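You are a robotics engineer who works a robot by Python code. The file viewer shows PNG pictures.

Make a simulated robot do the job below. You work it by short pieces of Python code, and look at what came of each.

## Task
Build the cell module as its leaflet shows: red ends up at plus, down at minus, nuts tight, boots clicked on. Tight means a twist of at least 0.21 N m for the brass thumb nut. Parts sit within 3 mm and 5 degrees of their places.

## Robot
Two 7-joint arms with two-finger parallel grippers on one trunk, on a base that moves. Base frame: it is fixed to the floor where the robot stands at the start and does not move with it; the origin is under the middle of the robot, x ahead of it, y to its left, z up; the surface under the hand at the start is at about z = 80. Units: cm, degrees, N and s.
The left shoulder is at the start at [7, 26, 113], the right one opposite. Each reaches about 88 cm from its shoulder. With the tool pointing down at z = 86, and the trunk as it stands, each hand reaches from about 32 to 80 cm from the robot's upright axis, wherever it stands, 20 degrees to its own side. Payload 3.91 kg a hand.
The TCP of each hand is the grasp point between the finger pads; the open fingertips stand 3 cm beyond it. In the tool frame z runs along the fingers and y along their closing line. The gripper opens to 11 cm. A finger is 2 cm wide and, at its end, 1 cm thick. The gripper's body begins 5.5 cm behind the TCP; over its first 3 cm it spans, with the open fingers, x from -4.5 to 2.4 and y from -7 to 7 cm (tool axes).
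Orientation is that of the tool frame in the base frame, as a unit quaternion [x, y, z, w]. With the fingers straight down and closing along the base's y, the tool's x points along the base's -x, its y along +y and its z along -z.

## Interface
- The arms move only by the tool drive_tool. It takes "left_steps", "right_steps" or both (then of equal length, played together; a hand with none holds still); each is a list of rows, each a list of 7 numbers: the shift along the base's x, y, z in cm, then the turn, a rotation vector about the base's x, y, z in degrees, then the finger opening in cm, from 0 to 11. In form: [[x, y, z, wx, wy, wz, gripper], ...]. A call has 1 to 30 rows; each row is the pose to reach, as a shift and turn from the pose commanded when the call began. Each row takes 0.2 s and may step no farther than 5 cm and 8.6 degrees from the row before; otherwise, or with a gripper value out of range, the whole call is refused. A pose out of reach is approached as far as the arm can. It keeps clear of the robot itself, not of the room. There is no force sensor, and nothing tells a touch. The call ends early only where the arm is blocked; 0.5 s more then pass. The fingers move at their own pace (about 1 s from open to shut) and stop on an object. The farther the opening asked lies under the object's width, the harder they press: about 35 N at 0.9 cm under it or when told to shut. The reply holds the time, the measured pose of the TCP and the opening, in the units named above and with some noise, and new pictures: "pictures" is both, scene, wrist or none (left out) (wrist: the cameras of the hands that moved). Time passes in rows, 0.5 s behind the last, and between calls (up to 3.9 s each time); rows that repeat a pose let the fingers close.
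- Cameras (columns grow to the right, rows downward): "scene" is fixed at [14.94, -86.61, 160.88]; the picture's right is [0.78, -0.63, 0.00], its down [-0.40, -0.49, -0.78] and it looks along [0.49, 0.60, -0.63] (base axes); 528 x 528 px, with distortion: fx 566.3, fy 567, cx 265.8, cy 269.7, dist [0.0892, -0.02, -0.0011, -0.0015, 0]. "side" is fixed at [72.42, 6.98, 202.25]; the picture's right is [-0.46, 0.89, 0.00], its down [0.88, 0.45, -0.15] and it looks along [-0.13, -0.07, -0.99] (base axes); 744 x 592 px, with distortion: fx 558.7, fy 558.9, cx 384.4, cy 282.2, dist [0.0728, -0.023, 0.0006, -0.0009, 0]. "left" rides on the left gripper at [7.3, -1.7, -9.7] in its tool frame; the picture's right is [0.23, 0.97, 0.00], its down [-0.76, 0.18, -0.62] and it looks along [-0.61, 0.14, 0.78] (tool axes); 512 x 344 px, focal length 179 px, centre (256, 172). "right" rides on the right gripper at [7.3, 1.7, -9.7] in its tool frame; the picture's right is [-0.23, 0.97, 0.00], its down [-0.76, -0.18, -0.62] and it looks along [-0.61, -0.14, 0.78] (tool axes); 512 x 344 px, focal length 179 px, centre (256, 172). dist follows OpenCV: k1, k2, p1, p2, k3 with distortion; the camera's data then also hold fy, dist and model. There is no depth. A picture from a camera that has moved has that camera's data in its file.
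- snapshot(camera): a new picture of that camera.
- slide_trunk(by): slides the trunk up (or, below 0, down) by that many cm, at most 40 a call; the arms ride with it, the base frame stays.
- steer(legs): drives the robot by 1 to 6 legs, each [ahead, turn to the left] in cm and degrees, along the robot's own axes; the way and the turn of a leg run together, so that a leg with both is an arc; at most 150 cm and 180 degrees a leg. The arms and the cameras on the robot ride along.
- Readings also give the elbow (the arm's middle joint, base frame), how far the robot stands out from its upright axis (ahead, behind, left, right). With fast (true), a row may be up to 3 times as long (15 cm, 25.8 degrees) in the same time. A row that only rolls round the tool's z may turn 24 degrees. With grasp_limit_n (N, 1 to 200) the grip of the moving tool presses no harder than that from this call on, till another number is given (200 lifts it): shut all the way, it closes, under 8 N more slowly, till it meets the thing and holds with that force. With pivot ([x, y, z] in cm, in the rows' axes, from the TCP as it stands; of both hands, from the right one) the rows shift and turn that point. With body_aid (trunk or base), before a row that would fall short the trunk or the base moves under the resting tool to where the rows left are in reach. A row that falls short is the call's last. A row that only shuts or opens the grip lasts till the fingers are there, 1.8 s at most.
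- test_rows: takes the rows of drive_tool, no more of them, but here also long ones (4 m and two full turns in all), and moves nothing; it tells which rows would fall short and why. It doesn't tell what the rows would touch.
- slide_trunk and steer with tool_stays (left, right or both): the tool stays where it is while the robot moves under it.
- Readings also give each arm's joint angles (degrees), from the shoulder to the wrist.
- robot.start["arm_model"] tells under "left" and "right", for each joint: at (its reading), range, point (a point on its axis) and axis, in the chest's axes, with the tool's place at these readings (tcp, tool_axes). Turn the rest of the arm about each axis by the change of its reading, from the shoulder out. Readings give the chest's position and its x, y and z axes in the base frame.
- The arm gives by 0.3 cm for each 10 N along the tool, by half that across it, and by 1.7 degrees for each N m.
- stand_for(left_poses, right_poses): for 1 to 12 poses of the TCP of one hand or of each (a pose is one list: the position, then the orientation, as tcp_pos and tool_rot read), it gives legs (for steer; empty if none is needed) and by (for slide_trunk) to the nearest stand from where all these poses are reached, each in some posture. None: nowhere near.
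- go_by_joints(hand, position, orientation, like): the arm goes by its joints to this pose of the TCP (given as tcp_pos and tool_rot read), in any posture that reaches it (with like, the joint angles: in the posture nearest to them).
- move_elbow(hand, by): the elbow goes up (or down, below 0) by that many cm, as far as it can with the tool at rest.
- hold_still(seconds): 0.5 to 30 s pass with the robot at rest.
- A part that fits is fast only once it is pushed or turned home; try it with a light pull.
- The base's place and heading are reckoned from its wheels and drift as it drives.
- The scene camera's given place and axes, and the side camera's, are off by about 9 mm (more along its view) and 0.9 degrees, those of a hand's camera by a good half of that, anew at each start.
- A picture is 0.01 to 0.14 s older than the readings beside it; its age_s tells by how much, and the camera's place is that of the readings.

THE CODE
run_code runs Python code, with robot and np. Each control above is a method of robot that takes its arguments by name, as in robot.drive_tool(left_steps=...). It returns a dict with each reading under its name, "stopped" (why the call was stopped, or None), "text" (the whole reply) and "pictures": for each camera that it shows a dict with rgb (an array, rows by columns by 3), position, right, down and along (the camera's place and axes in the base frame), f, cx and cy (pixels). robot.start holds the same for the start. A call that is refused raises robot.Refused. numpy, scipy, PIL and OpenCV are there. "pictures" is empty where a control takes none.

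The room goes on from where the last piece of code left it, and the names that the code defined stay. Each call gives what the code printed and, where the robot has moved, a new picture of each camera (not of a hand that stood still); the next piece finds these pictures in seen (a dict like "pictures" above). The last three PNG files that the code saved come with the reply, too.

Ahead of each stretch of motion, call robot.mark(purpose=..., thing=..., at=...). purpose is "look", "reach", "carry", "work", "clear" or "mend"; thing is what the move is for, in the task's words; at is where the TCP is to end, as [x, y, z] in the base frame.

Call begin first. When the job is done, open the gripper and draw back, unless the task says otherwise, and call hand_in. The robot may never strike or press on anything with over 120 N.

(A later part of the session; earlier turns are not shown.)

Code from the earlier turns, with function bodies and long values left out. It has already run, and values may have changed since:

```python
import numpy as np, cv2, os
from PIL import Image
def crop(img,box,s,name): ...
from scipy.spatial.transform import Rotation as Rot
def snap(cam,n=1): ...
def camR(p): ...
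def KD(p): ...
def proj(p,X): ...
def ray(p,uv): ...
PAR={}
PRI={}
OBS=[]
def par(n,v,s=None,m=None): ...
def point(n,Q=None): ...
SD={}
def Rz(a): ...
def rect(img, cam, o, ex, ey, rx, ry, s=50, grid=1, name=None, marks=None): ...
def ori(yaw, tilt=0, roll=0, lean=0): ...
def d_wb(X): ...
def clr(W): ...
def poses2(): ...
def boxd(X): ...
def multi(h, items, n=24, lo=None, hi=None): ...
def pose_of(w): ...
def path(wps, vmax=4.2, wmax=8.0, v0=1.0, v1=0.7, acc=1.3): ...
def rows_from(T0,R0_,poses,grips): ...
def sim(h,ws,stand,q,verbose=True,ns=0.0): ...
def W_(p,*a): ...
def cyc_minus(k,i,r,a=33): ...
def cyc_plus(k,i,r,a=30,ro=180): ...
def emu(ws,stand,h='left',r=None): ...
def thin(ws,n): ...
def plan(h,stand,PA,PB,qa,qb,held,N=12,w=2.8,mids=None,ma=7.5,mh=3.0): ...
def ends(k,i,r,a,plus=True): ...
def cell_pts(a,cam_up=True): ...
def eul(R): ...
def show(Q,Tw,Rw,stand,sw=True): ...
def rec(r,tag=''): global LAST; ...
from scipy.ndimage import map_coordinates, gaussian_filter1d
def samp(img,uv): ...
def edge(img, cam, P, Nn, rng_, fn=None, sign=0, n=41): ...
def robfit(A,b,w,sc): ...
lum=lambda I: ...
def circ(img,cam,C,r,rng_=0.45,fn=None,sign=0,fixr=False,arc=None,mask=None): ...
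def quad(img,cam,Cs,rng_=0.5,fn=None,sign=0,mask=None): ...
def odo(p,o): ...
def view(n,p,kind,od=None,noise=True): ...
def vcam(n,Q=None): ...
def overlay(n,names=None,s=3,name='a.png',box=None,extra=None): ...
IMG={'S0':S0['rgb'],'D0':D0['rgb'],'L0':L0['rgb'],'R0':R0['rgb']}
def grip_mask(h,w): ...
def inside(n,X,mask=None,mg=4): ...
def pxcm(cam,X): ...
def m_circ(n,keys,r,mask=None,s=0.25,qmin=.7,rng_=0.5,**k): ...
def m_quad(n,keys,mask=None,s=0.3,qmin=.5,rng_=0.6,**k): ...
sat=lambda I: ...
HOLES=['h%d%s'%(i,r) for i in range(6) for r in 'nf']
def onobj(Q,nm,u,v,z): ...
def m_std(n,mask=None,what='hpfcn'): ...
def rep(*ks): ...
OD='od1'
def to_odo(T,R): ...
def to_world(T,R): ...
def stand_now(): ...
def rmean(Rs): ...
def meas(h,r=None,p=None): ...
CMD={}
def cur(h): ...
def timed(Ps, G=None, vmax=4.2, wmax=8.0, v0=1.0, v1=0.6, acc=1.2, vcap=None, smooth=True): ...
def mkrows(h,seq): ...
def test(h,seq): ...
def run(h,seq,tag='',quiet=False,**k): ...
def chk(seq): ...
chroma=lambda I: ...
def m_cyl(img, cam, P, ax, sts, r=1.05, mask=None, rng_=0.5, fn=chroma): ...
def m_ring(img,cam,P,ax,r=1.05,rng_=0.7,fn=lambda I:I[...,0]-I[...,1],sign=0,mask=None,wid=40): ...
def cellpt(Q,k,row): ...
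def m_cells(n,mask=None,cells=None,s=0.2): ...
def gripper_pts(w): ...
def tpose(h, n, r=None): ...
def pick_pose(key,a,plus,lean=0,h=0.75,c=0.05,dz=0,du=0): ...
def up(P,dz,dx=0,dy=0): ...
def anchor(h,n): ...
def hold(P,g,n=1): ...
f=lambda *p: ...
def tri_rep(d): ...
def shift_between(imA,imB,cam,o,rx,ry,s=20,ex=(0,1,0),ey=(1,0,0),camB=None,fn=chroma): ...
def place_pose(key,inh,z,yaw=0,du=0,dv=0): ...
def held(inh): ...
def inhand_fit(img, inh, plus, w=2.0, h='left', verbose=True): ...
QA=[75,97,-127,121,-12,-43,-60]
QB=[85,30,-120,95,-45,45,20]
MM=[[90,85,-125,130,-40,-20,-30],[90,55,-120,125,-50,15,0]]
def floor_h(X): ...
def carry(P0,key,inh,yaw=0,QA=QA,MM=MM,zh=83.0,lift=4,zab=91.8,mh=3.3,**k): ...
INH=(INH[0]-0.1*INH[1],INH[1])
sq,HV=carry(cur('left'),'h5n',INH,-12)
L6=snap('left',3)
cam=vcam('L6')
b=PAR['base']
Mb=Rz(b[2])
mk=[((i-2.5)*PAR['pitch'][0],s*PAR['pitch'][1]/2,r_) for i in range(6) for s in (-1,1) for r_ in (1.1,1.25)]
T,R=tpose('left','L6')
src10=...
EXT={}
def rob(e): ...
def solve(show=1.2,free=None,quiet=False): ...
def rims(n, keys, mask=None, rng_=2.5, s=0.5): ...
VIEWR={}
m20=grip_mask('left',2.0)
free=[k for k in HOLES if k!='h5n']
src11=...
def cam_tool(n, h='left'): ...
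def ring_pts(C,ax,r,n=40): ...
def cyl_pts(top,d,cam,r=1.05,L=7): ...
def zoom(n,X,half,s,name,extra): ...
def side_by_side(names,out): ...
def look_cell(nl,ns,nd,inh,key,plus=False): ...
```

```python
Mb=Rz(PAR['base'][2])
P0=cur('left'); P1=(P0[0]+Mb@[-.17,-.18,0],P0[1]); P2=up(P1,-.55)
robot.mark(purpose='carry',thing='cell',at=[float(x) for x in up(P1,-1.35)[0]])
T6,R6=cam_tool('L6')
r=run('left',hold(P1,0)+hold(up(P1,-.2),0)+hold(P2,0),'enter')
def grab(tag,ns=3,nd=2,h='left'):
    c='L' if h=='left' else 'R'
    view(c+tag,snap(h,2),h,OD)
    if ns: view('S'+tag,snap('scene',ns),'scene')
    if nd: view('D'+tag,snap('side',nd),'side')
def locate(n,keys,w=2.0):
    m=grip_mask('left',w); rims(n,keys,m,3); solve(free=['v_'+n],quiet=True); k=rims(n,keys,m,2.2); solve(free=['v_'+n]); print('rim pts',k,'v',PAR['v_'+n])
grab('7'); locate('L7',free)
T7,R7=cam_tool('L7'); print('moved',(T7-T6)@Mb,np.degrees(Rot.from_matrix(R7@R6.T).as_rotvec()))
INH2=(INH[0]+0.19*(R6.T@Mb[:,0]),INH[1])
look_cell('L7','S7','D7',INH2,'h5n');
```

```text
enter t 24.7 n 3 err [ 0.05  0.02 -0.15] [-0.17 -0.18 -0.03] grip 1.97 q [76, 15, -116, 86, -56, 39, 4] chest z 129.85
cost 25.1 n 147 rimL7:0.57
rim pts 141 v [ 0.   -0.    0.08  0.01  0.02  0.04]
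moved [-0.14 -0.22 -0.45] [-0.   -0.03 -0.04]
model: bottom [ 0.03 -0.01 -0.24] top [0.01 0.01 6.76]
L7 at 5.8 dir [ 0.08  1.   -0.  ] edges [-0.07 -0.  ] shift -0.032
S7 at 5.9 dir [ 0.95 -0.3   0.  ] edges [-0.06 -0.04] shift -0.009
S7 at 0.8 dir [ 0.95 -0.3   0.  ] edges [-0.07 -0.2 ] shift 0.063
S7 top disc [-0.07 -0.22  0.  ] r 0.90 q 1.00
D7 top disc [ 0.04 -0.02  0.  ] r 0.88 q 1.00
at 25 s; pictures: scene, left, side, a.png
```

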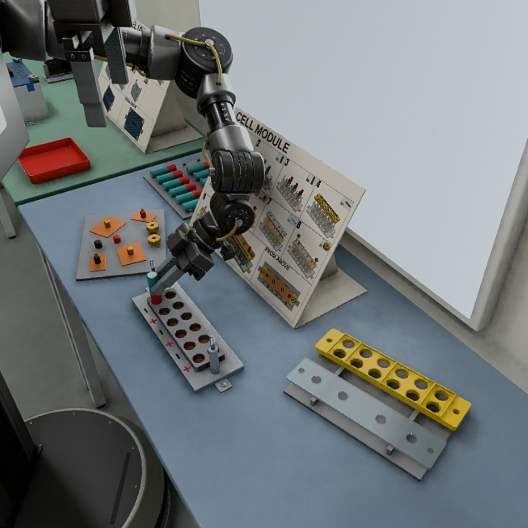

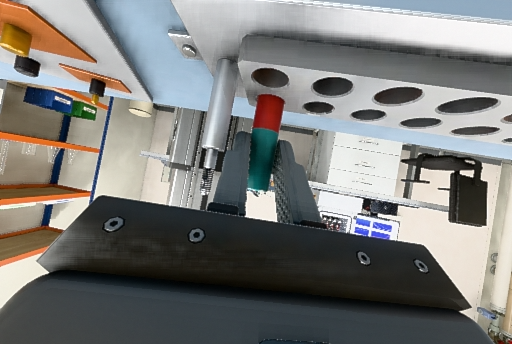

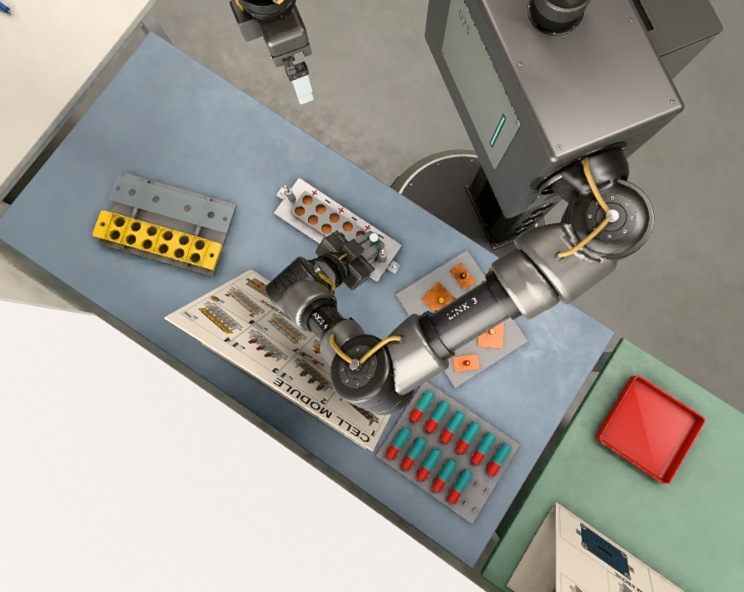

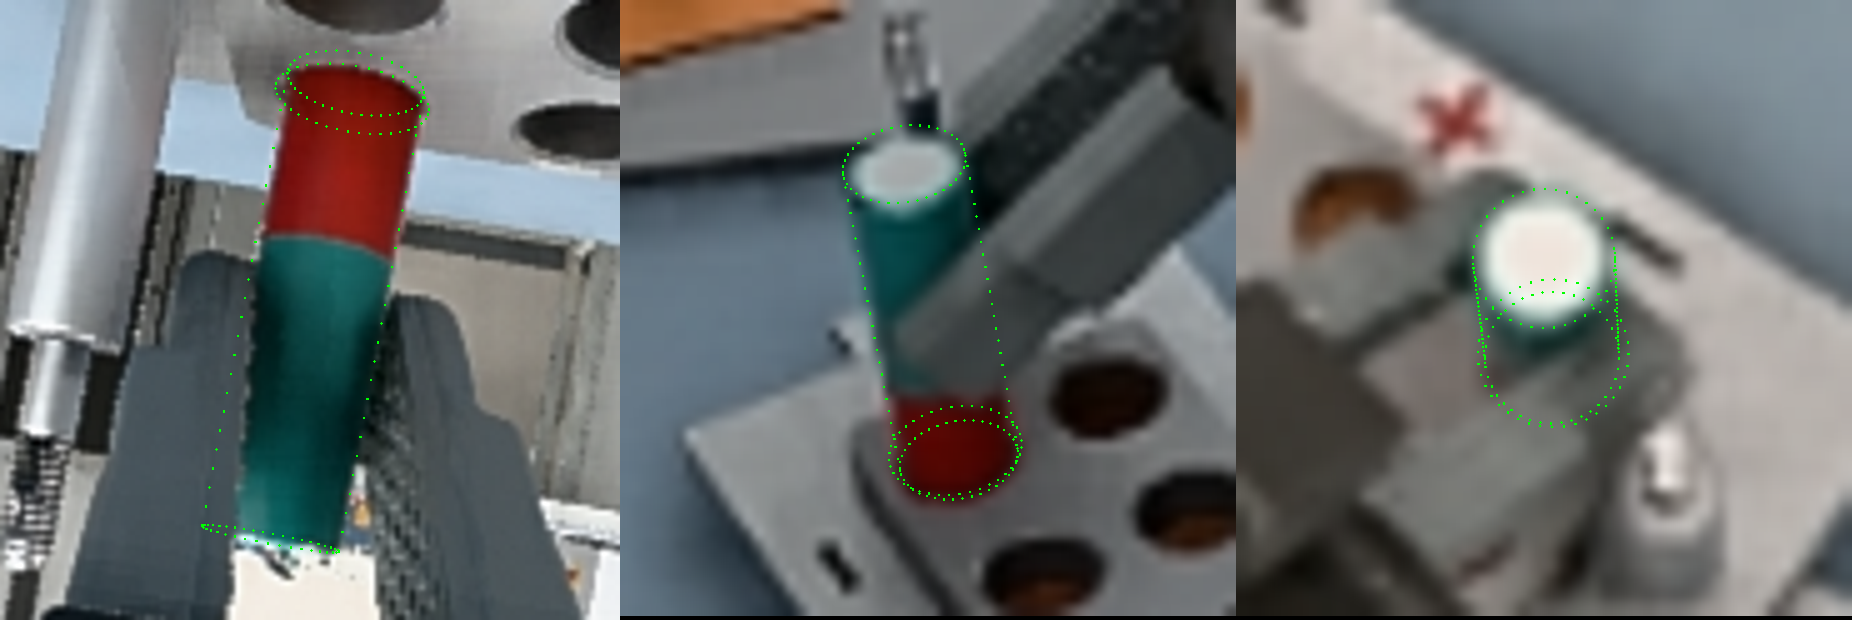

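```python
P0=cur('left')
r=run('left',hold(up(P0,-.45),0)+hold(up(P0,-.8),0)+hold(up(P0,-.95),0),'seat')
grab('8',0,0); locate('L8',free); T8,R8=cam_tool('L8'); print('moved',(T8-T7)@Mb); inhand_fit(IMG['L8'],INH2,False); inhand_fit(IMG['L7'],INH2,False);
```

```text
seat t 25.8 n 3 err [ 0.    0.14 -0.02] [-0.27 -0.16  0.02] grip 1.97 q [76, 14, -117, 85, -56, 39, 3] chest z 129.84
cost 65.7 n 143 rimL8:0.95
rim pts 137 v [ 0.02  0.03  0.11 -0.05  0.04  0.  ]
moved [ 0.02  0.03 -1.  ]
in hand: top -0.19 ring -0.05 bottom 0.28 side [-0.07  0.01] n [-0.09 -0.99  0.11]
in hand: top -0.16 ring -0.05 bottom -0.21 side [-0.07  0.  ] n [-0.09 -0.99  0.11]
at 26 s; pictures: scene, left, side
```

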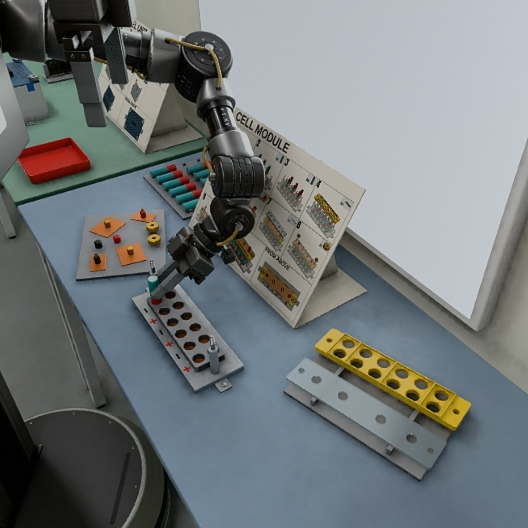

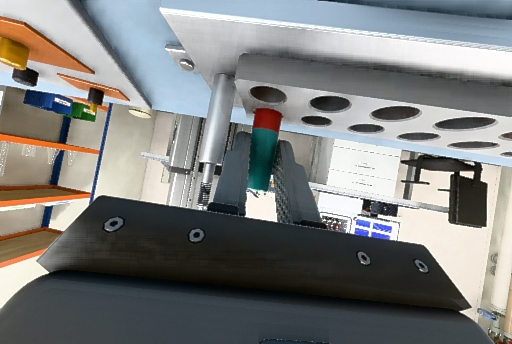

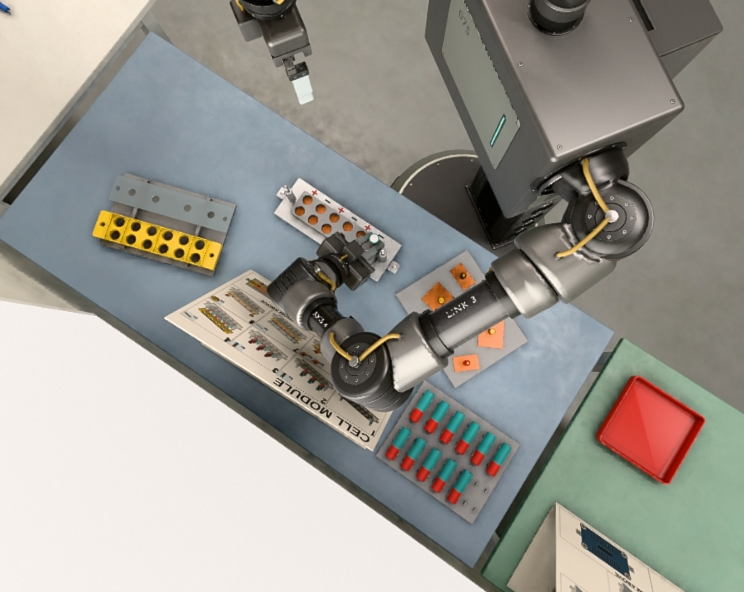

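```python
src12='''
ZC=81.94; TRAY=[PAR['tray'].copy()+[-.03,-.19,0]]
def cell_at(key):
    b=TRAY[0]; k=int(key[1]); row='AB'.index(key[0])
    return np.r_[b[:2],ZC]+Rz(b[2])@[(row-.5)*9.0,(k-2.5)*3.8,0]
def pick_pose(key,a,plus,lean=0,h=0.8,c=2.45,P=None):
    ty=TRAY[0][2]; ev=Rz(ty)@[1,0,0]; P=cell_at(key) if P is None else P; s=1 if plus else -1
    end=P+ev*(2.6 if plus else -4.4); R=ori(ty,-a if plus else a,0 if plus else 180,lean)
    dn=Rz(ty)@[0,-np.sin(np.radians(lean)),-np.cos(np.radians(lean))]
    T=end-s*ev*(c+np.cos(np.radians(a)))+dn*(h-np.sin(np.radians(a)))-3*R[:,2]
    return (T,R),((end-T)@R,(-s*ev)@R)
def back(PH,QP,MP,g0=2.65,g1=2.8,ret=(3.0,5.2),mh=3.3):
    P0=cur('left'); Mb=Rz(PAR['base'][2]); b=-P0[1][:,2].copy(); b[2]=0; b/=np.linalg.norm(b); dv=b*ret[0]+[0,0,ret[1]]
    P1=(P0[0]+dv*.55,P0[1]); P2=(P0[0]+dv+[0,0,1],P0[1])
    Q,Tw,Rw=plan('left',stand_now(),P2,up(PH,.8),QB,QP,np.zeros((0,3)),N=14,mids=MP[::-1],ma=8.5,mh=mh)
    Ps=[P0,P1]+list(zip(Tw,Rw))[1:-1]+[PH]
    return hold(P0,g0)+timed(Ps,[g0]*8+[g1+.3]*4+[g1]*3 if False else [g0]*15,v0=.8,v1=.6,vcap=[1,2]+[4.2]*12+[1])
def see_cell(n,key,w,others=()):
    # ring centre of the lying cell, from the hand picture, in the frame of the measured tool pose
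    T,R=tpose('left',n); ct=vcam('Lt'); Rc=camR(ct)@R.T; cam=dict(ct,position=T+R@ct['position'],right=Rc[0],down=Rc[1],along=Rc[2])
    ax=Rz(TRAY[0][2])@[1,0,0]; mk=grip_mask('left',w); out={}
    for k in (key,)+tuple(others):
        P=cell_at(k); ok=True
        for it in range(3):
            nn,e=m_cyl(IMG[n],cam,P,ax,np.r_[np.linspace(-2.6,-.5,8),np.linspace(.5,2,6)],mask=mk,rng_=.55); da=m_ring(IMG[n],cam,P,ax,mask=mk)
            if da is None or min(e[0][1].sum(),e[1][1].sum())<4: ok=False; break
            a,b=np.median(e[0][0][e[0][1]]),np.median(e[1][0][e[1][1]]); P=P+nn*(a-b)/2+ax*da
            v=P-cam['position']; P=cam['position']+v*(ZC-cam['position'][2])/v[2]
        if ok: out[k]=P; print(k,'off (v,u)',((P-cell_at(k))@Rz(TRAY[0][2]))[:2],'dia %.2f'%(2.1+a+b))
    return out
'''
exec(src12)
PK,INH=pick_pose('B4',39,False); PH=up(PK,3.6)
sq=back(PH,QA,MM,g0=2.75); print(len(sq),test('left',sq)); chk(sq)
robot.mark(purpose='clear',thing='cell',at=[float(x) for x in sq[4][0]])
print([ (np.round(T+3*R[:,2],1).tolist()) for T,R,g in sq])
```

```text
cost 92 len 52 turn 119 margins [86, 39, 21, 17, 27, 68, 108] arm-leaf 12.3 wb 18.4 hand-leaf 2.8 hand-wb 12.2 floor -0.5
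21 every row is in reach
hand-leaf 2.7 hand-wb 12.2 zmin 84.4 J6-leaf 11.8 J6-wb 24.7
[[50.1, -7.3, 85.2], [50.5, -7.6, 86.1], [51.2, -7.8, 87.3], [52.3, -7.6, 89.0], [53.7, -6.2, 91.0], [55.3, -3.7, 91.6], [56.6, -1.0, 91.5], [58.1, 1.6, 91.3], [59.7, 4.0, 91.0], [61.6, 6.4, 90.5], [63.9, 8.8, 89.8], [66.4, 11.2, 89.0], [69.1, 13.8, 88.3], [72.0, 16.4, 87.6], [74.8, 19.1, 87.0], [77.6, 21.8, 86.6], [80.3, 24.6, 86.3], [82.8, 27.4, 86.2], [84.8, 29.7, 85.9], [86.1, 31.2, 85.6], [86.8, 32.0, 85.4]]
at 26 s; pictures: scene, side
```

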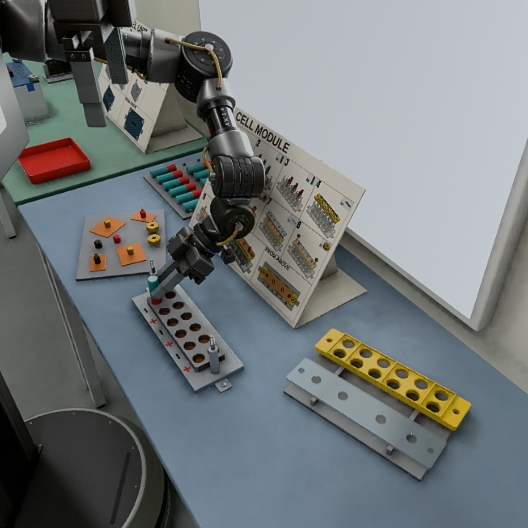

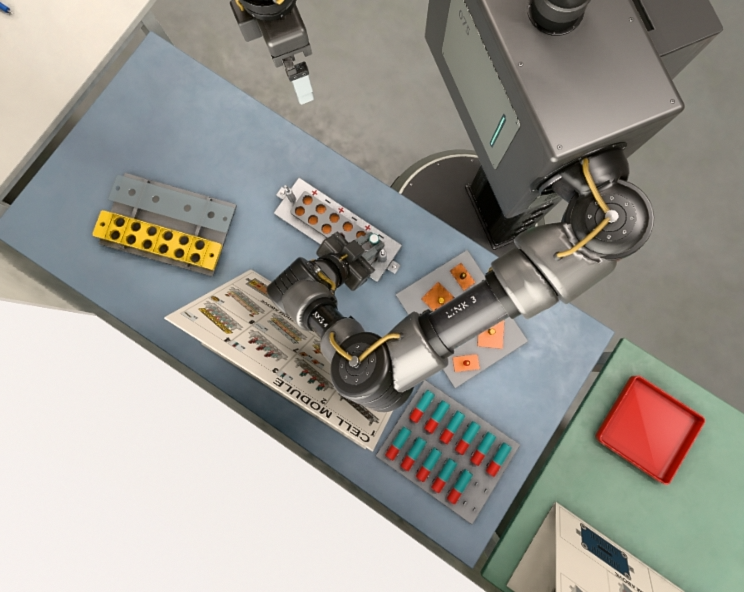

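```python
src13='''
PLACED=[]
def finger_pts(w):
    g=w/2; p=[]
    for s in (-1,1):
        for z in np.r_[np.linspace(3,0.2,6)]:
            for x in (-1,-.5,0,.5,1):
                for y in (0,1): p.append((x,s*(g+y),z))
        for z in np.linspace(0.1,-5,8):
            for x in (-1,0,1):
                for y in (0,1.5): p.append((x,s*(g+y),z))
    return np.array(p)
def d_cyl(X,C,r,ztop):
    dr=np.linalg.norm(X[:,:2]-C[:2],axis=1)-r; dz=X[:,2]-ztop
    return np.where((dr>0)&(dz>0),np.hypot(dr,dz),np.maximum(dr,dz))
def chk2(seq,inh=None,start=None,skip=()):
    S=([start] if start else [])+list(seq); out={}
    for i in range(len(S)-1):
        for t in (.25,.5,.75,1):
            T=S[i][0]*(1-t)+S[i+1][0]*t; R=Rot.from_rotvec(Rot.from_matrix(S[i+1][1]@S[i][1].T).as_rotvec()*t).as_matrix()@S[i][1]; w=max(S[i+1][2],2.1 if inh is not None else 0)
            X=T+np.r_[finger_pts(w),gripper_pts(w)]@R.T
            if inh is not None: X=np.r_[X,T+np.concatenate([ring_pts(inh[0]+s*inh[1],inh[1],1.05,12) for s in (0,2.3,4.6,7)])@R.T]
            D={'post%d'%k:np.minimum(d_cyl(X,point('post%dtop'%k),.82,87.0),d_cyl(X,point('post%dtop'%k),.4,90.1)).min() for k in (0,1)}
            D.update({k:d_cyl(X,point(k),1.05,88.45).min() for k in PLACED if k not in skip})
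            for k,v in D.items():
                if v<out.get(k,(9,))[0]: out[k]=(v,i)
    print('near:',{k:(round(float(v[0]),2),v[1]) for k,v in out.items() if v[0]<1.5})
def back(PH,QP,MP,g0=2.75,ret=(3.0,5.2),mh=3.3):
    P0=cur('left'); b=-P0[1][:,2].copy(); b[2]=0; b/=np.linalg.norm(b); dv=b*ret[0]+[0,0,ret[1]]
    P1=(P0[0]+dv*.5,P0[1]); P2=(P0[0]+dv,P0[1])
    Q,Tw,Rw=plan('left',stand_now(),up(P2,1.8),up(PH,.8),QB,QP,np.zeros((0,3)),N=14,mids=MP[::-1],ma=8.5,mh=mh)
    Ps=[P0,P1,P2]+list(zip(Tw,Rw))[1:-1]+[PH]
    return timed(Ps,[g0]*16,v0=.8,v1=.6,vcap=[1,2,2.6]+[4.2]*12+[1])
def release(key,g=2.75):
    P=cur('left'); robot.mark(purpose='clear',thing='cell',at=[float(x) for x in P[0]]); run('left',hold(P,g),'open '+key); PLACED.append(key)
'''
exec(src13)
sq=back(PH,QA,MM); print(len(sq),test('left',sq)); chk(sq); PLACED.append('h5n'); chk2(sq,start=(*cur('left'),2.75)); PLACED.pop()
release('h5n'); grab('9',2,0); print(inhand_fit(IMG['L9'],INH2,False))
robot.mark(purpose='reach',thing='cell',at=[float(x) for x in PH[0]])
run('left',sq,'to B4'); grab('10',0,0); C=see_cell('L10','B4',2.75,('B3','B2','B1'))
```

```text
cost 86 len 52 turn 121 margins [85, 39, 22, 17, 29, 68, 108] arm-leaf 12.4 wb 18.4 hand-leaf 2.8 hand-wb 12.2 floor 0.3
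21 every row is in reach
hand-leaf 2.6 hand-wb 12.2 zmin 84.7 J6-leaf 11.8 J6-wb 24.8
near: {'post1': (0.4, 0), 'h5n': (0.17, 0)}
open h5n t 26.6 n 1 err [ 0.08  0.17 -0.01] [-0.27 -0.16  0.02] grip 2.78 q [76, 14, -117, 85, -56, 39, 3] chest z 129.84
in hand: top -0.1 ring 0.23 bottom 0.4 side [-0.05 -0.01] n [-0.09 -0.99  0.11]
(np.float64(-0.10445171952190486), np.float64(0.22925505128534077), np.float64(0.40268648397607154), [np.float64(-0.052359137204447584), np.float64(-0.006383788385973209)], array([-0.09, -0.99,  0.11]))
to B4 t 31.8 n 21 err [-0.02  0.06 -0.19] [ 0.1   0.06 -0.11] grip 2.78 q [60, 90, -118, 116, 4, -47, -64] chest z 129.82
B4 off (v,u) [-0.03  0.03] dia 2.01
B2 off (v,u) [-0.03  0.05] dia 2.01
B1 off (v,u) [-0.03  0.03] dia 1.99
at 32 s; pictures: scene, left, side
```

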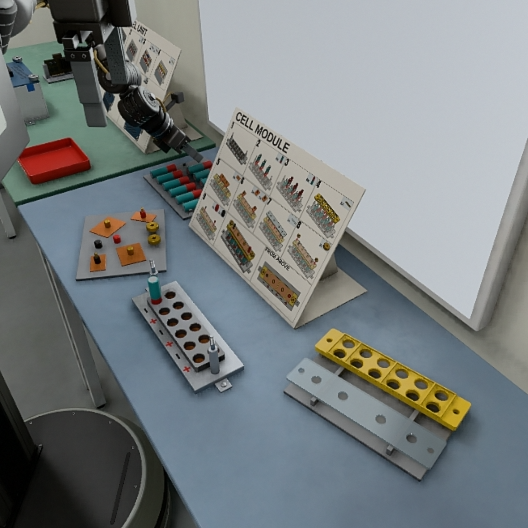

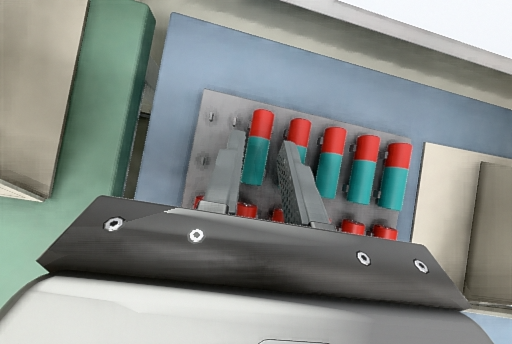

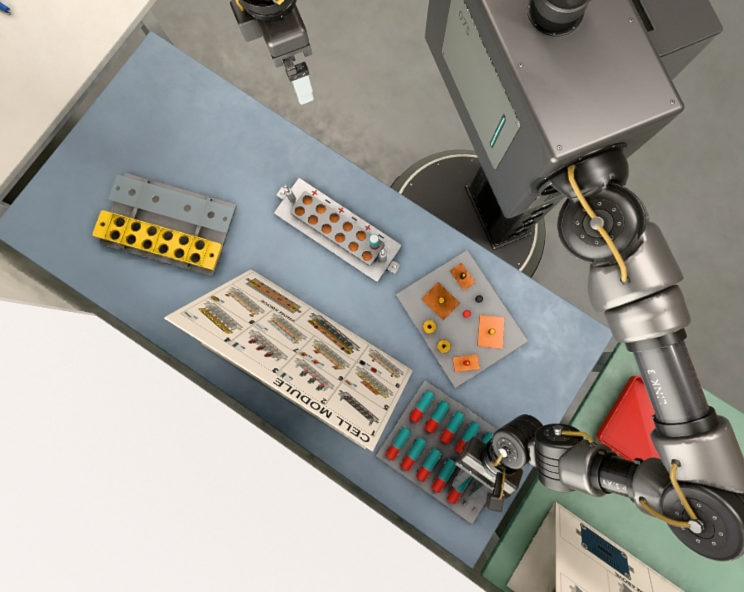

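```python
src14='''
def reanchor(h,P,w=.75):
    T,R=cur(h); CMD[h]=to_odo(T+w*(P[0]-T),Rot.from_rotvec(w*Rot.from_matrix(P[1]@R.T).as_rotvec()).as_matrix()@R)
def grasp(tag,key,a,plus,P,lean=0,h=.8,c=2.45,g=2.75):
    reanchor('left',tpose('left','L'+tag)); PK,inh=pick_pose(key,a,plus,lean,h,c,P); P0=cur('left')
    robot.mark(purpose='reach',thing='cell',at=[float(x) for x in PK[0]])
    mid=(PK[0]+(P0[0]-PK[0])*[.15,.15,.6] if lean==0 else (PK[0]+P0[0])/2,PK[1])
    sq=timed([P0,mid,PK],[g]*3,v0=.7,v1=.25,acc=.8)
    r=run('left',sq+hold(PK,g)+hold(PK,0),'grasp '+key)
    if not 1.8<r['left_grip_width']<2.15: raise RuntimeError('grip width')
    grab(tag+'g',0,0); T,R=tpose('left','L'+tag+'g'); print('at grasp, off aim (v,u,z)',(T-PK[0])@Rz(TRAY[0][2]))
    dt,dr,db,side,n=inhand_fit(IMG['L'+tag+'g'],inh,plus)
    dz=(PK[0]-T)[2]*.6
    return (inh[0]+dr*inh[1]+dz*(R.T@[0,0,1]),inh[1])
def hover_look(tag,inh,key,plus=False):
    grab(tag); locate('L'+tag,[k for k in HOLES if k not in PLACED and k!=key]); return look_cell('L'+tag,'S'+tag,'D'+tag,inh,key,plus)
'''
exec(src14)
INH=grasp('10','B4',39,False,cell_at('B4')+Rz(TRAY[0][2])@[-.03,.035,0])
sq,HV=carry(cur('left'),'h5f',INH,-12,zh=83.3); print(len(sq),test('left',sq)); chk(sq); chk2(sq,INH)
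```

```text
grasp B4 t 33.5 n 6 err [-0.04 -0.01 -0.07] [ 0.1   0.06 -0.11] grip 1.96 q [55, 85, -121, 111, 11, -46, -65] chest z 129.82
at grasp, off aim (v,u,z) [-0.09 -0.01  0.  ]
in hand: top 0.05 ring 0.0 bottom -0.07 side [-0.02 -0.07] n [-0.09 -0.99  0.11]
cost 85 len 51 turn 115 margins [85, 43, 22, 17, 21, 68, 108] arm-leaf 13.2 wb 18.3 hand-leaf 2.8 hand-wb 9.2 floor 0.4
21 every row is in reach
hand-leaf 2.6 hand-wb 12.2 zmin 82.3 J6-leaf 9.9 J6-wb 24.4
near: {'post1': (1.1, 19), 'h5n': (0.93, 17)}
at 34 s; pictures: scene, left, side
```

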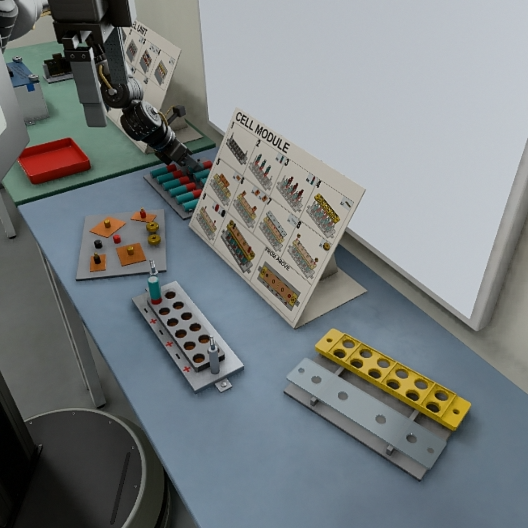

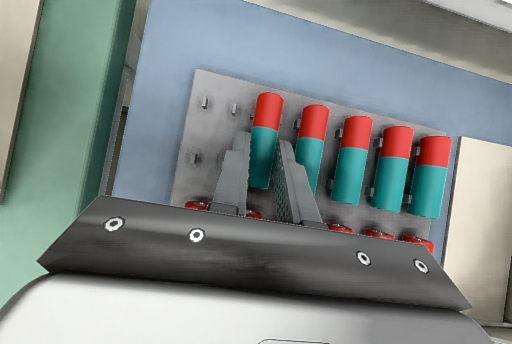

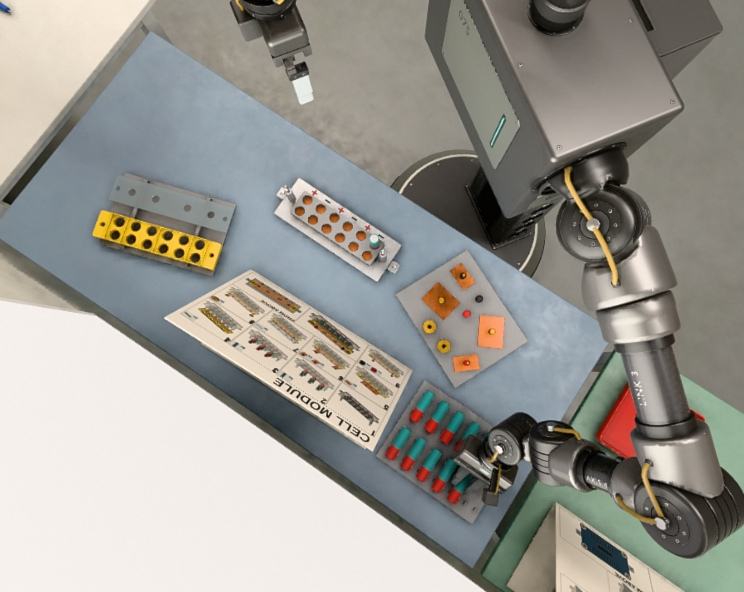

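```python
LF=np.array([point('lf_bl'),point('lf_br'),point('lf_tl')])
chk(hold(place_pose('h5f',INH,81.35,-12),2.7))
robot.mark(purpose='carry',thing='cell',at=[float(x) for x in HV[0]])
run('left',sq,'carry'); hover_look('11',INH,'h5f');
```

```text
hand-leaf 1.8 hand-wb 24.3 zmin 84.3 J6-leaf 8.9 J6-wb 25.3
carry t 38.2 n 21 err [-0.03  0.1  -0.01] [-0.47 -0.13 -0.2 ] grip 1.96 q [75, 16, -109, 80, -68, 40, -5] chest z 129.86
cost 63.8 n 162 rimL11:0.84
rim pts 156 v [-0.1   0.05  0.1  -0.02  0.07  0.06]
model: bottom [-0.02 -0.01  0.6 ] top [-0.02  0.04  7.6 ]
L11 at 5.8 dir [ 0.07  1.   -0.01] edges [-0.01 -0.02] shift 0.004
S11 at 5.9 dir [ 0.94 -0.33  0.  ] edges [-0.12  0.11] shift -0.115
S11 at 0.8 dir [ 0.94 -0.33  0.  ] edges [-0.27 -0.08] shift -0.096
S11 top disc [-0.22 -0.28  0.  ] r 0.87 q 1.00
D11 top disc [-0.11  0.07  0.  ] r 0.90 q 1.00
at 38 s; pictures: scene, left, side, a.png
```

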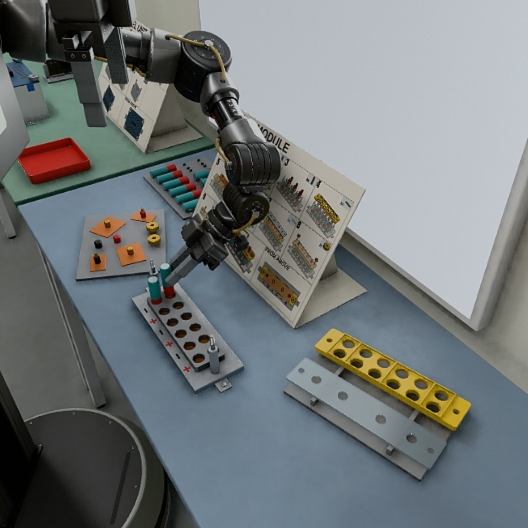

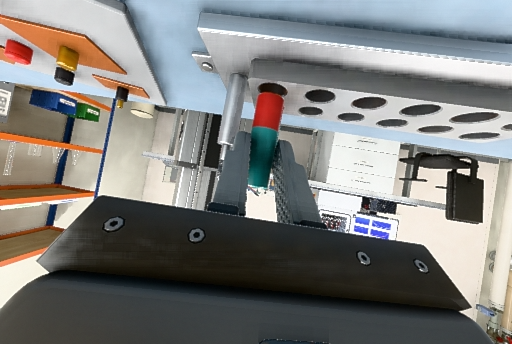

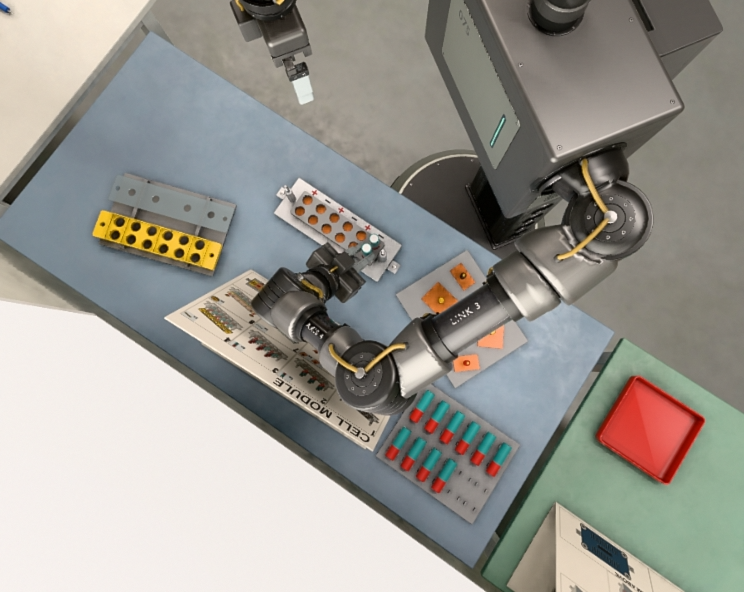

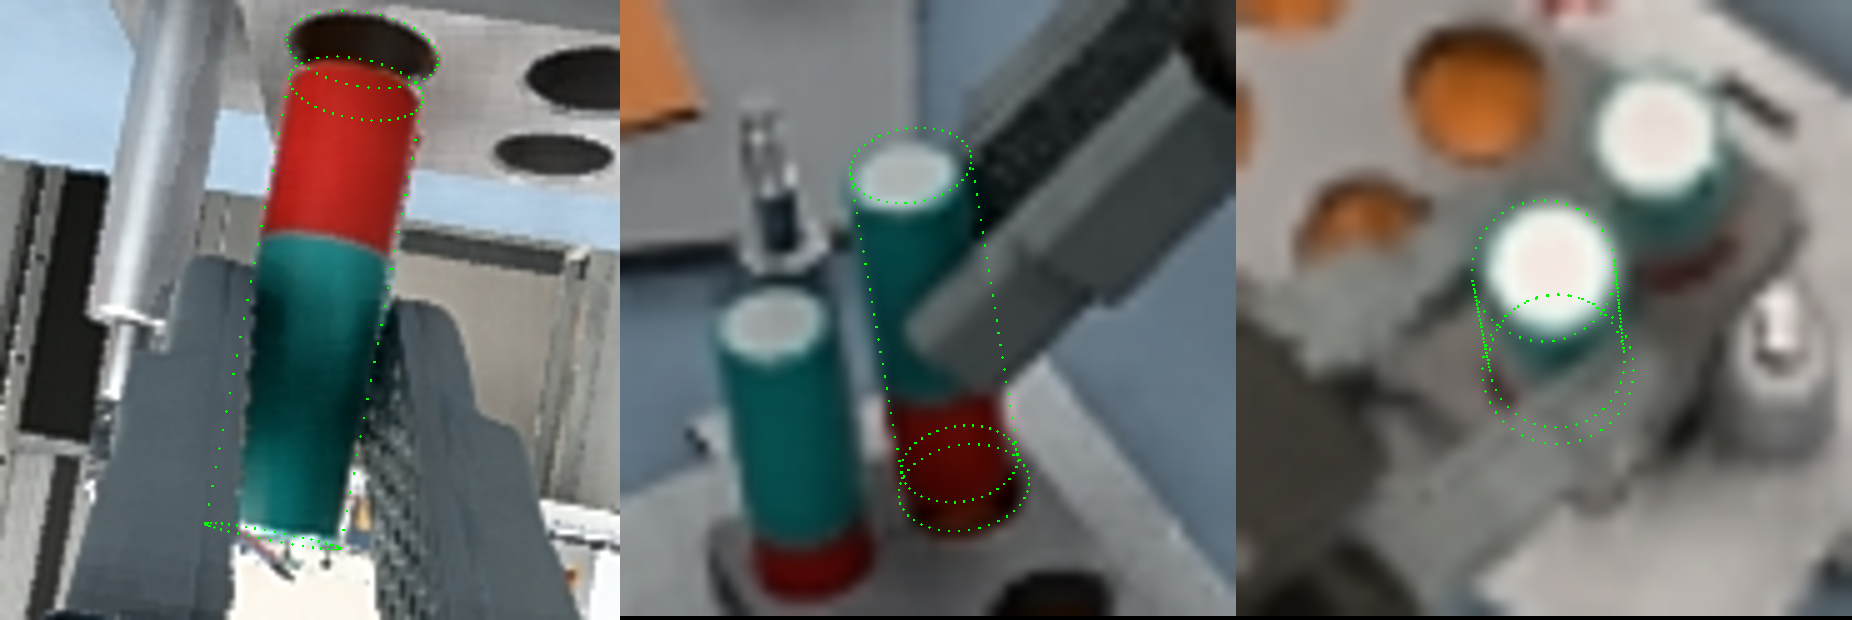

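```python
src15='''
def insert(tag,key,inh,dv,du,zb,depth=1.35,plus=False):
    Mb=Rz(PAR['base'][2]); P0=cur('left'); P1=(P0[0]+Mb@[dv,du,0],P0[1]); D=zb+depth
    robot.mark(purpose='carry',thing='cell',at=[float(x) for x in up(P1,-D)[0]])
    T0,R0_=cam_tool('L'+tag); d0=inhand_fit(IMG['L'+tag],inh,plus,verbose=False)[1]
    zs=[-.05,-(zb-.25),-(zb+.1),-(zb+.55),-(D-.25),-D]
    run('left',[(*up(P1,z),0) for z in zs],'insert '+key); grab(tag+'i',0,0)
    T,R=tpose('left','L'+tag+'i'); d1=inhand_fit(IMG['L'+tag+'i'],inh,plus,verbose=False)[1]
    dep=-(T-T0)[2]-zb+(d1-d0); print('moved',(T-T0)@Mb,'slip %.2f depth %.2f'%(d1-d0,dep))
    if dep<depth-.3: raise RuntimeError('not seated')
def nxt(tag,key,a,plus,lean=0,h=.8,c=2.45,QP=QA,MP=MM,g=2.75,others=(),PH=None,**k):
    PK,inh=pick_pose(key,a,plus,lean,h,c); PH=PH or up(PK,3.6)
    sq=back(PH,QP,MP,g,**k); t=test('left',sq); print(len(sq),t); chk(sq); chk2(sq,start=(*cur('left'),g))
    if 'every row' not in t: raise RuntimeError('reach')
    robot.mark(purpose='reach',thing='cell',at=[float(x) for x in PH[0]])
    run('left',sq,'to '+key); grab(tag,0,0); return see_cell('L'+tag,key,g,others)
def go_carry(tag,key,inh,yaw=0,plus=False,**k):
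    sq,HV=carry(cur('left'),key,inh,yaw,zh=83.3,**k); t=test('left',sq); print(len(sq),t); chk(sq); chk2(sq,inh)
    if 'every row' not in t: raise RuntimeError('reach')
    robot.mark(purpose='carry',thing='cell',at=[float(x) for x in HV[0]])
    run('left',sq,'carry'); return hover_look(tag,inh,key,plus)
'''
exec(src15)
insert('11','h5f',INH,.14,-.02,.6); release('h5f'); C=nxt('12','B3',39,False,others=('B1','B0'))
```

```text
insert h5f t 39.9 n 6 err [ 0.05 -0.05 -0.08] [ 0.16 -0.07  0.01] grip 1.96 q [73, 14, -111, 76, -68, 41, -8] chest z 129.86
moved [ 0.23 -0.09 -2.04] slip 0.00 depth 1.44
open h5f t 41.4 n 1 err [-0.08  0.12 -0.13] [ 0.11 -0.06 -0.1 ] grip 2.79 q [73, 14, -111, 76, -68, 41, -8] chest z 129.86
cost 89 len 49 turn 121 margins [81, 38, 21, 17, 33, 62, 114] arm-leaf 9.8 wb 18.3 hand-leaf 2.7 hand-wb 12.2 floor 0.5
21 every row is in reach
hand-leaf 1.7 hand-wb 12.2 zmin 84.7 J6-leaf 8.8 J6-wb 22.4
near: {'post1': (0.85, 0), 'h5n': (1.47, 0), 'h5f': (0.32, 0)}
to B3 t 46.0 n 21 err [-0.06  0.13  0.04] [-0.21  0.18 -0.22] grip 2.79 q [51, 86, -106, 118, -2, -52, -60] chest z 129.9
B3 off (v,u) [-0.04  0.13] dia 2.02
B1 off (v,u) [-0.04  0.13] dia 2.02
B0 off (v,u) [-0.05  0.14] dia 1.97
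at 46 s; pictures: scene, left, side
```

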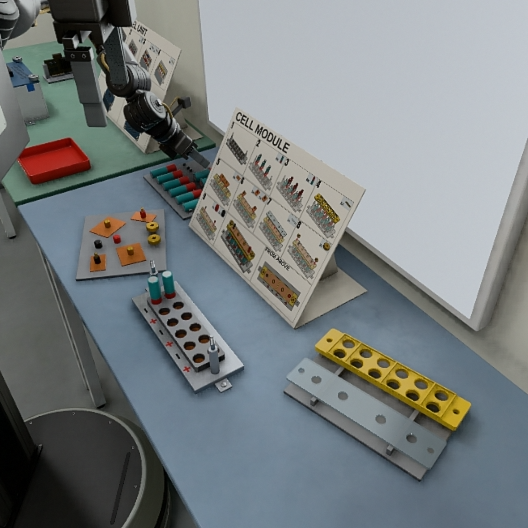

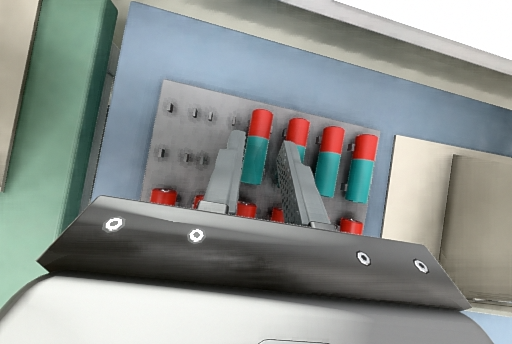

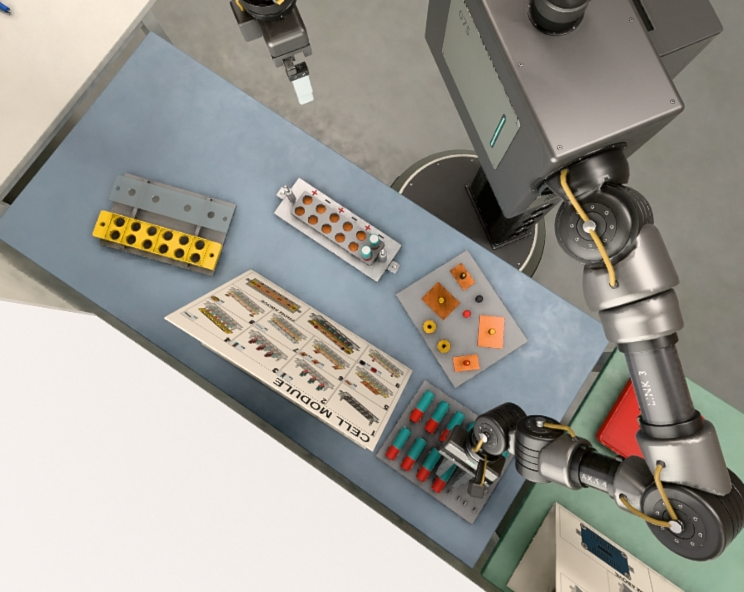

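```python
INH=grasp('12','B3',39,False,C['B3']); go_carry('13','h3n',INH);
```

```text
grasp B3 t 47.7 n 6 err [-0.06 -0.07 -0.11] [ 0.19 -0.2   0.29] grip 1.98 q [54, 81, -117, 114, 7, -52, -62] chest z 129.67
at grasp, off aim (v,u,z) [-0.09 -0.12 -0.1 ]
in hand: top 0.03 ring 0.03 bottom -0.03 side [-0.04 -0.04] n [-0.09 -0.99  0.11]
cost 94 len 56 turn 123 margins [87, 40, 35, 17, 32, 63, 113] arm-leaf 12.3 wb 18.8 hand-leaf 3.0 hand-wb 9.2 floor 0.4
23 every row is in reach
hand-leaf 3.0 hand-wb 12.2 zmin 82.3 J6-leaf 12.3 J6-wb 24.6
near: {}
carry t 52.8 n 23 err [ 0.01 -0.05 -0.02] [ 0.09 -0.28 -0.08] grip 1.98 q [73, 13, -107, 80, -57, 37, 13] chest z 129.67
cost 68.5 n 159 rimL13:0.84
rim pts 153 v [ 0.1   0.07  0.18  0.01 -0.04  0.04]
model: bottom [ 0.07 -0.06  0.58] top [ 0.03 -0.07  7.58]
L13 at 5.8 dir [-0.13  0.99  0.  ] edges [-0.03 -0.06] shift 0.011
S13 at 5.9 dir [ 0.94 -0.33  0.  ] edges [-0.15  0.06] shift -0.107
S13 at 0.8 dir [ 0.94 -0.33  0.  ] edges [-0.17 -0.08] shift -0.046
S13 top disc [-0.19 -0.28  0.  ] r 0.90 q 0.98
D13 top disc [-0.01  0.06  0.  ] r 0.85 q 1.00
at 53 s; pictures: scene, left, side, a.png
```

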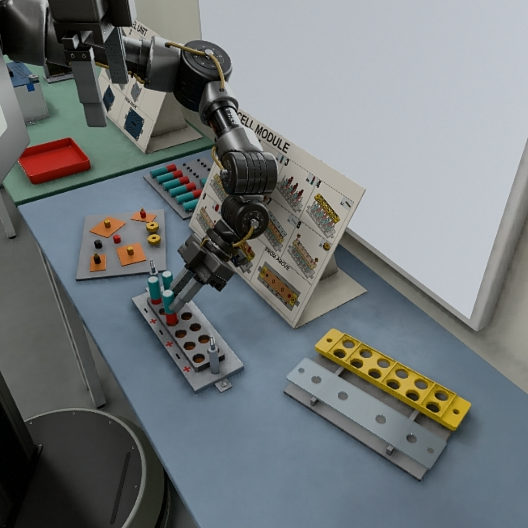

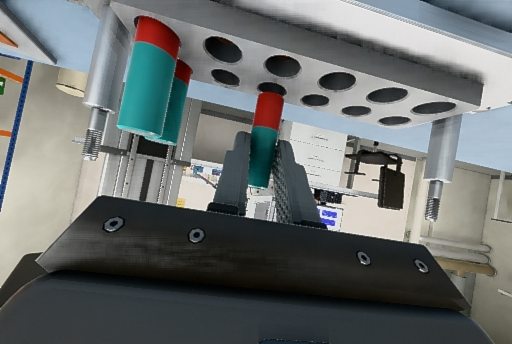

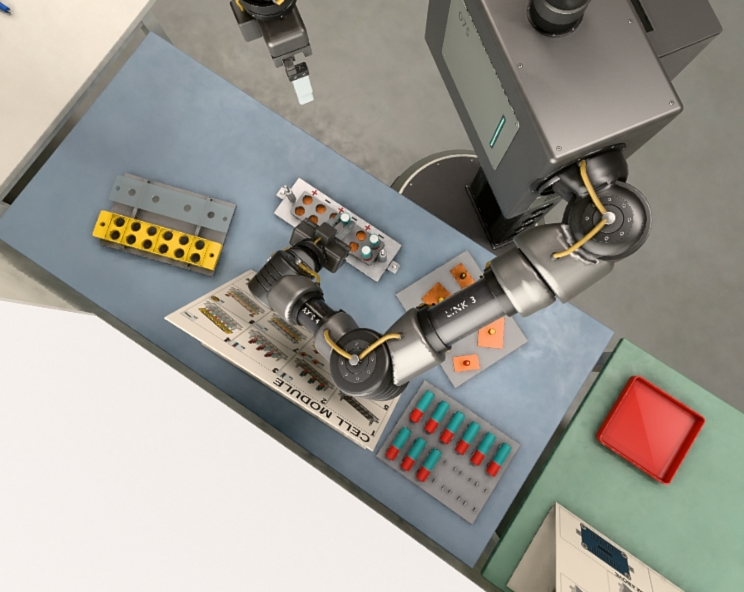

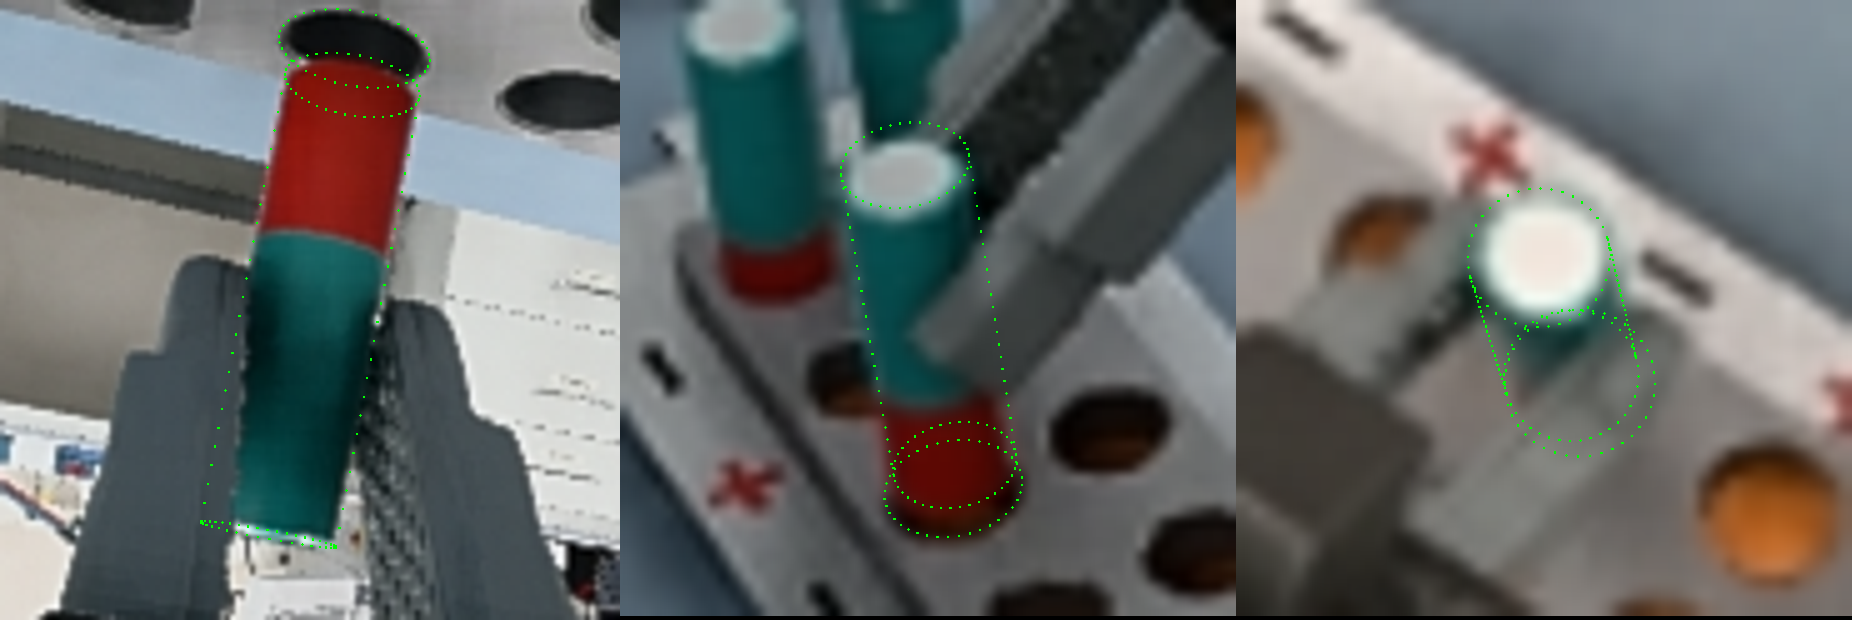

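```python
insert('13','h3n',INH,.03,.04,.58,depth=1.3); release('h3n')
solve(); rep('c_left','od1','base','ztop','zh','rim','zc')
C=nxt('14','B2',39,False,others=('B0',))
INH=grasp('14','B2',39,False,C['B2']); go_carry('15','h3f',INH);
```

```text
insert h3n t 54.2 n 6 err [ 0.   -0.2  -0.06] [ 0.09 -0.28 -0.08] grip 1.98 q [72, 12, -108, 77, -56, 38, 11] chest z 129.67
moved [ 0.05 -0.04 -1.94] slip -0.00 depth 1.35
open h3n t 55.0 n 1 err [-0.03 -0.12 -0.  ] [ 0.09 -0.28 -0.08] grip 2.75 q [72, 12, -108, 77, -56, 38, 11] chest z 129.67
cost 329.2 n 1621 D0:0.37 S0:0.46 R0:0.49 L0:0.38 Rt:0.29 Lt:0.39 R2:0.31 L2:0.38 L1:0.46 R1:0.42 L3:0.35 L4:0.75 rimL6:0.80 rimL7:0.57 rimL8:0.92 rimL11:0.83 rimL13:0.81
S0 [('lf_tl', [1.6, -0.0])]
c_left [-0.26 -0.05  0.7   0.06  0.58  0.38] [0.03 0.04 0.05 0.06 0.06 0.04]
od1 [ 0.28 -0.18 -0.8 ] [0.05 0.05 0.05]
base [ 51.   -16.34  -6.09] [0.05 0.05 0.08]
ztop [82.68] [0.04]
zh [82.47] [0.09]
rim [1.15 1.08 0.06] [0.01 0.01 0.01]
zc [81.73] [0.07]
cost 90 len 52 turn 109 margins [90, 38, 30, 15, 26, 57, 122] arm-leaf 12.3 wb 18.8 hand-leaf 2.8 hand-wb 12.2 floor 0.4
19 every row is in reach
hand-leaf 2.3 hand-wb 12.2 zmin 84.7 J6-leaf 11.4 J6-wb 24.8
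near: {'h3n': (0.31, 0)}
to B2 t 59.8 n 19 err [-0.13 -0.2  -0.01] [0.39 0.04 0.11] grip 2.75 q [64, 80, -117, 119, -10, -58, -51] chest z 129.99
B2 off (v,u) [-0.12  0.03] dia 2.01
B0 off (v,u) [-0.1  0.1] dia 2.01
grasp B2 t 61.5 n 6 err [ 0.14  0.16 -0.1 ] [-0.24 -0.18  0.13] grip 1.99 q [59, 76, -119, 114, 2, -57, -56] chest z 129.99
at grasp, off aim (v,u,z) [ 0.14  0.05 -0.04]
in hand: top -0.01 ring -0.04 bottom -0.12 side [-0.03 -0.06] n [-0.09 -0.99  0.11]
cost 98 len 52 turn 100 margins [88, 40, 23, 16, 23, 57, 121] arm-leaf 13.0 wb 18.4 hand-leaf 2.9 hand-wb 9.4 floor 0.4
21 every row is in reach
hand-leaf 2.9 hand-wb 12.3 zmin 82.3 J6-leaf 9.7 J6-wb 24.8
near: {'h3n': (0.89, 17)}
carry t 66.1 n 21 err [ 0.04 -0.11 -0.11] [-0.01 -0.13 -0.05] grip 1.99 q [74, 12, -109, 74, -59, 42, 7] chest z 129.75
cost 43.0 n 142 rimL15:0.71
rim pts 136 v [-0.14  0.07  0.03  0.01  0.08  0.02]
model: bottom [ 0.13 -0.06  0.56] top [ 0.12 -0.04  7.56]
L15 at 5.8 dir [-0.14  0.99 -0.  ] edges [ 0.16 -0.06] shift 0.113
S15 at 5.9 dir [ 0.93 -0.36  0.  ] edges [-0.16  0.06] shift -0.109
S15 at 0.8 dir [ 0.93 -0.36  0.  ] edges [-0.22  0.1 ] shift -0.161
S15 top disc [-0.17 -0.26  0.  ] r 0.89 q 1.00
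D15 top disc [-0.08  0.05  0.  ] r 0.89 q 1.00
at 66 s; pictures: scene, left, side, a.png
```

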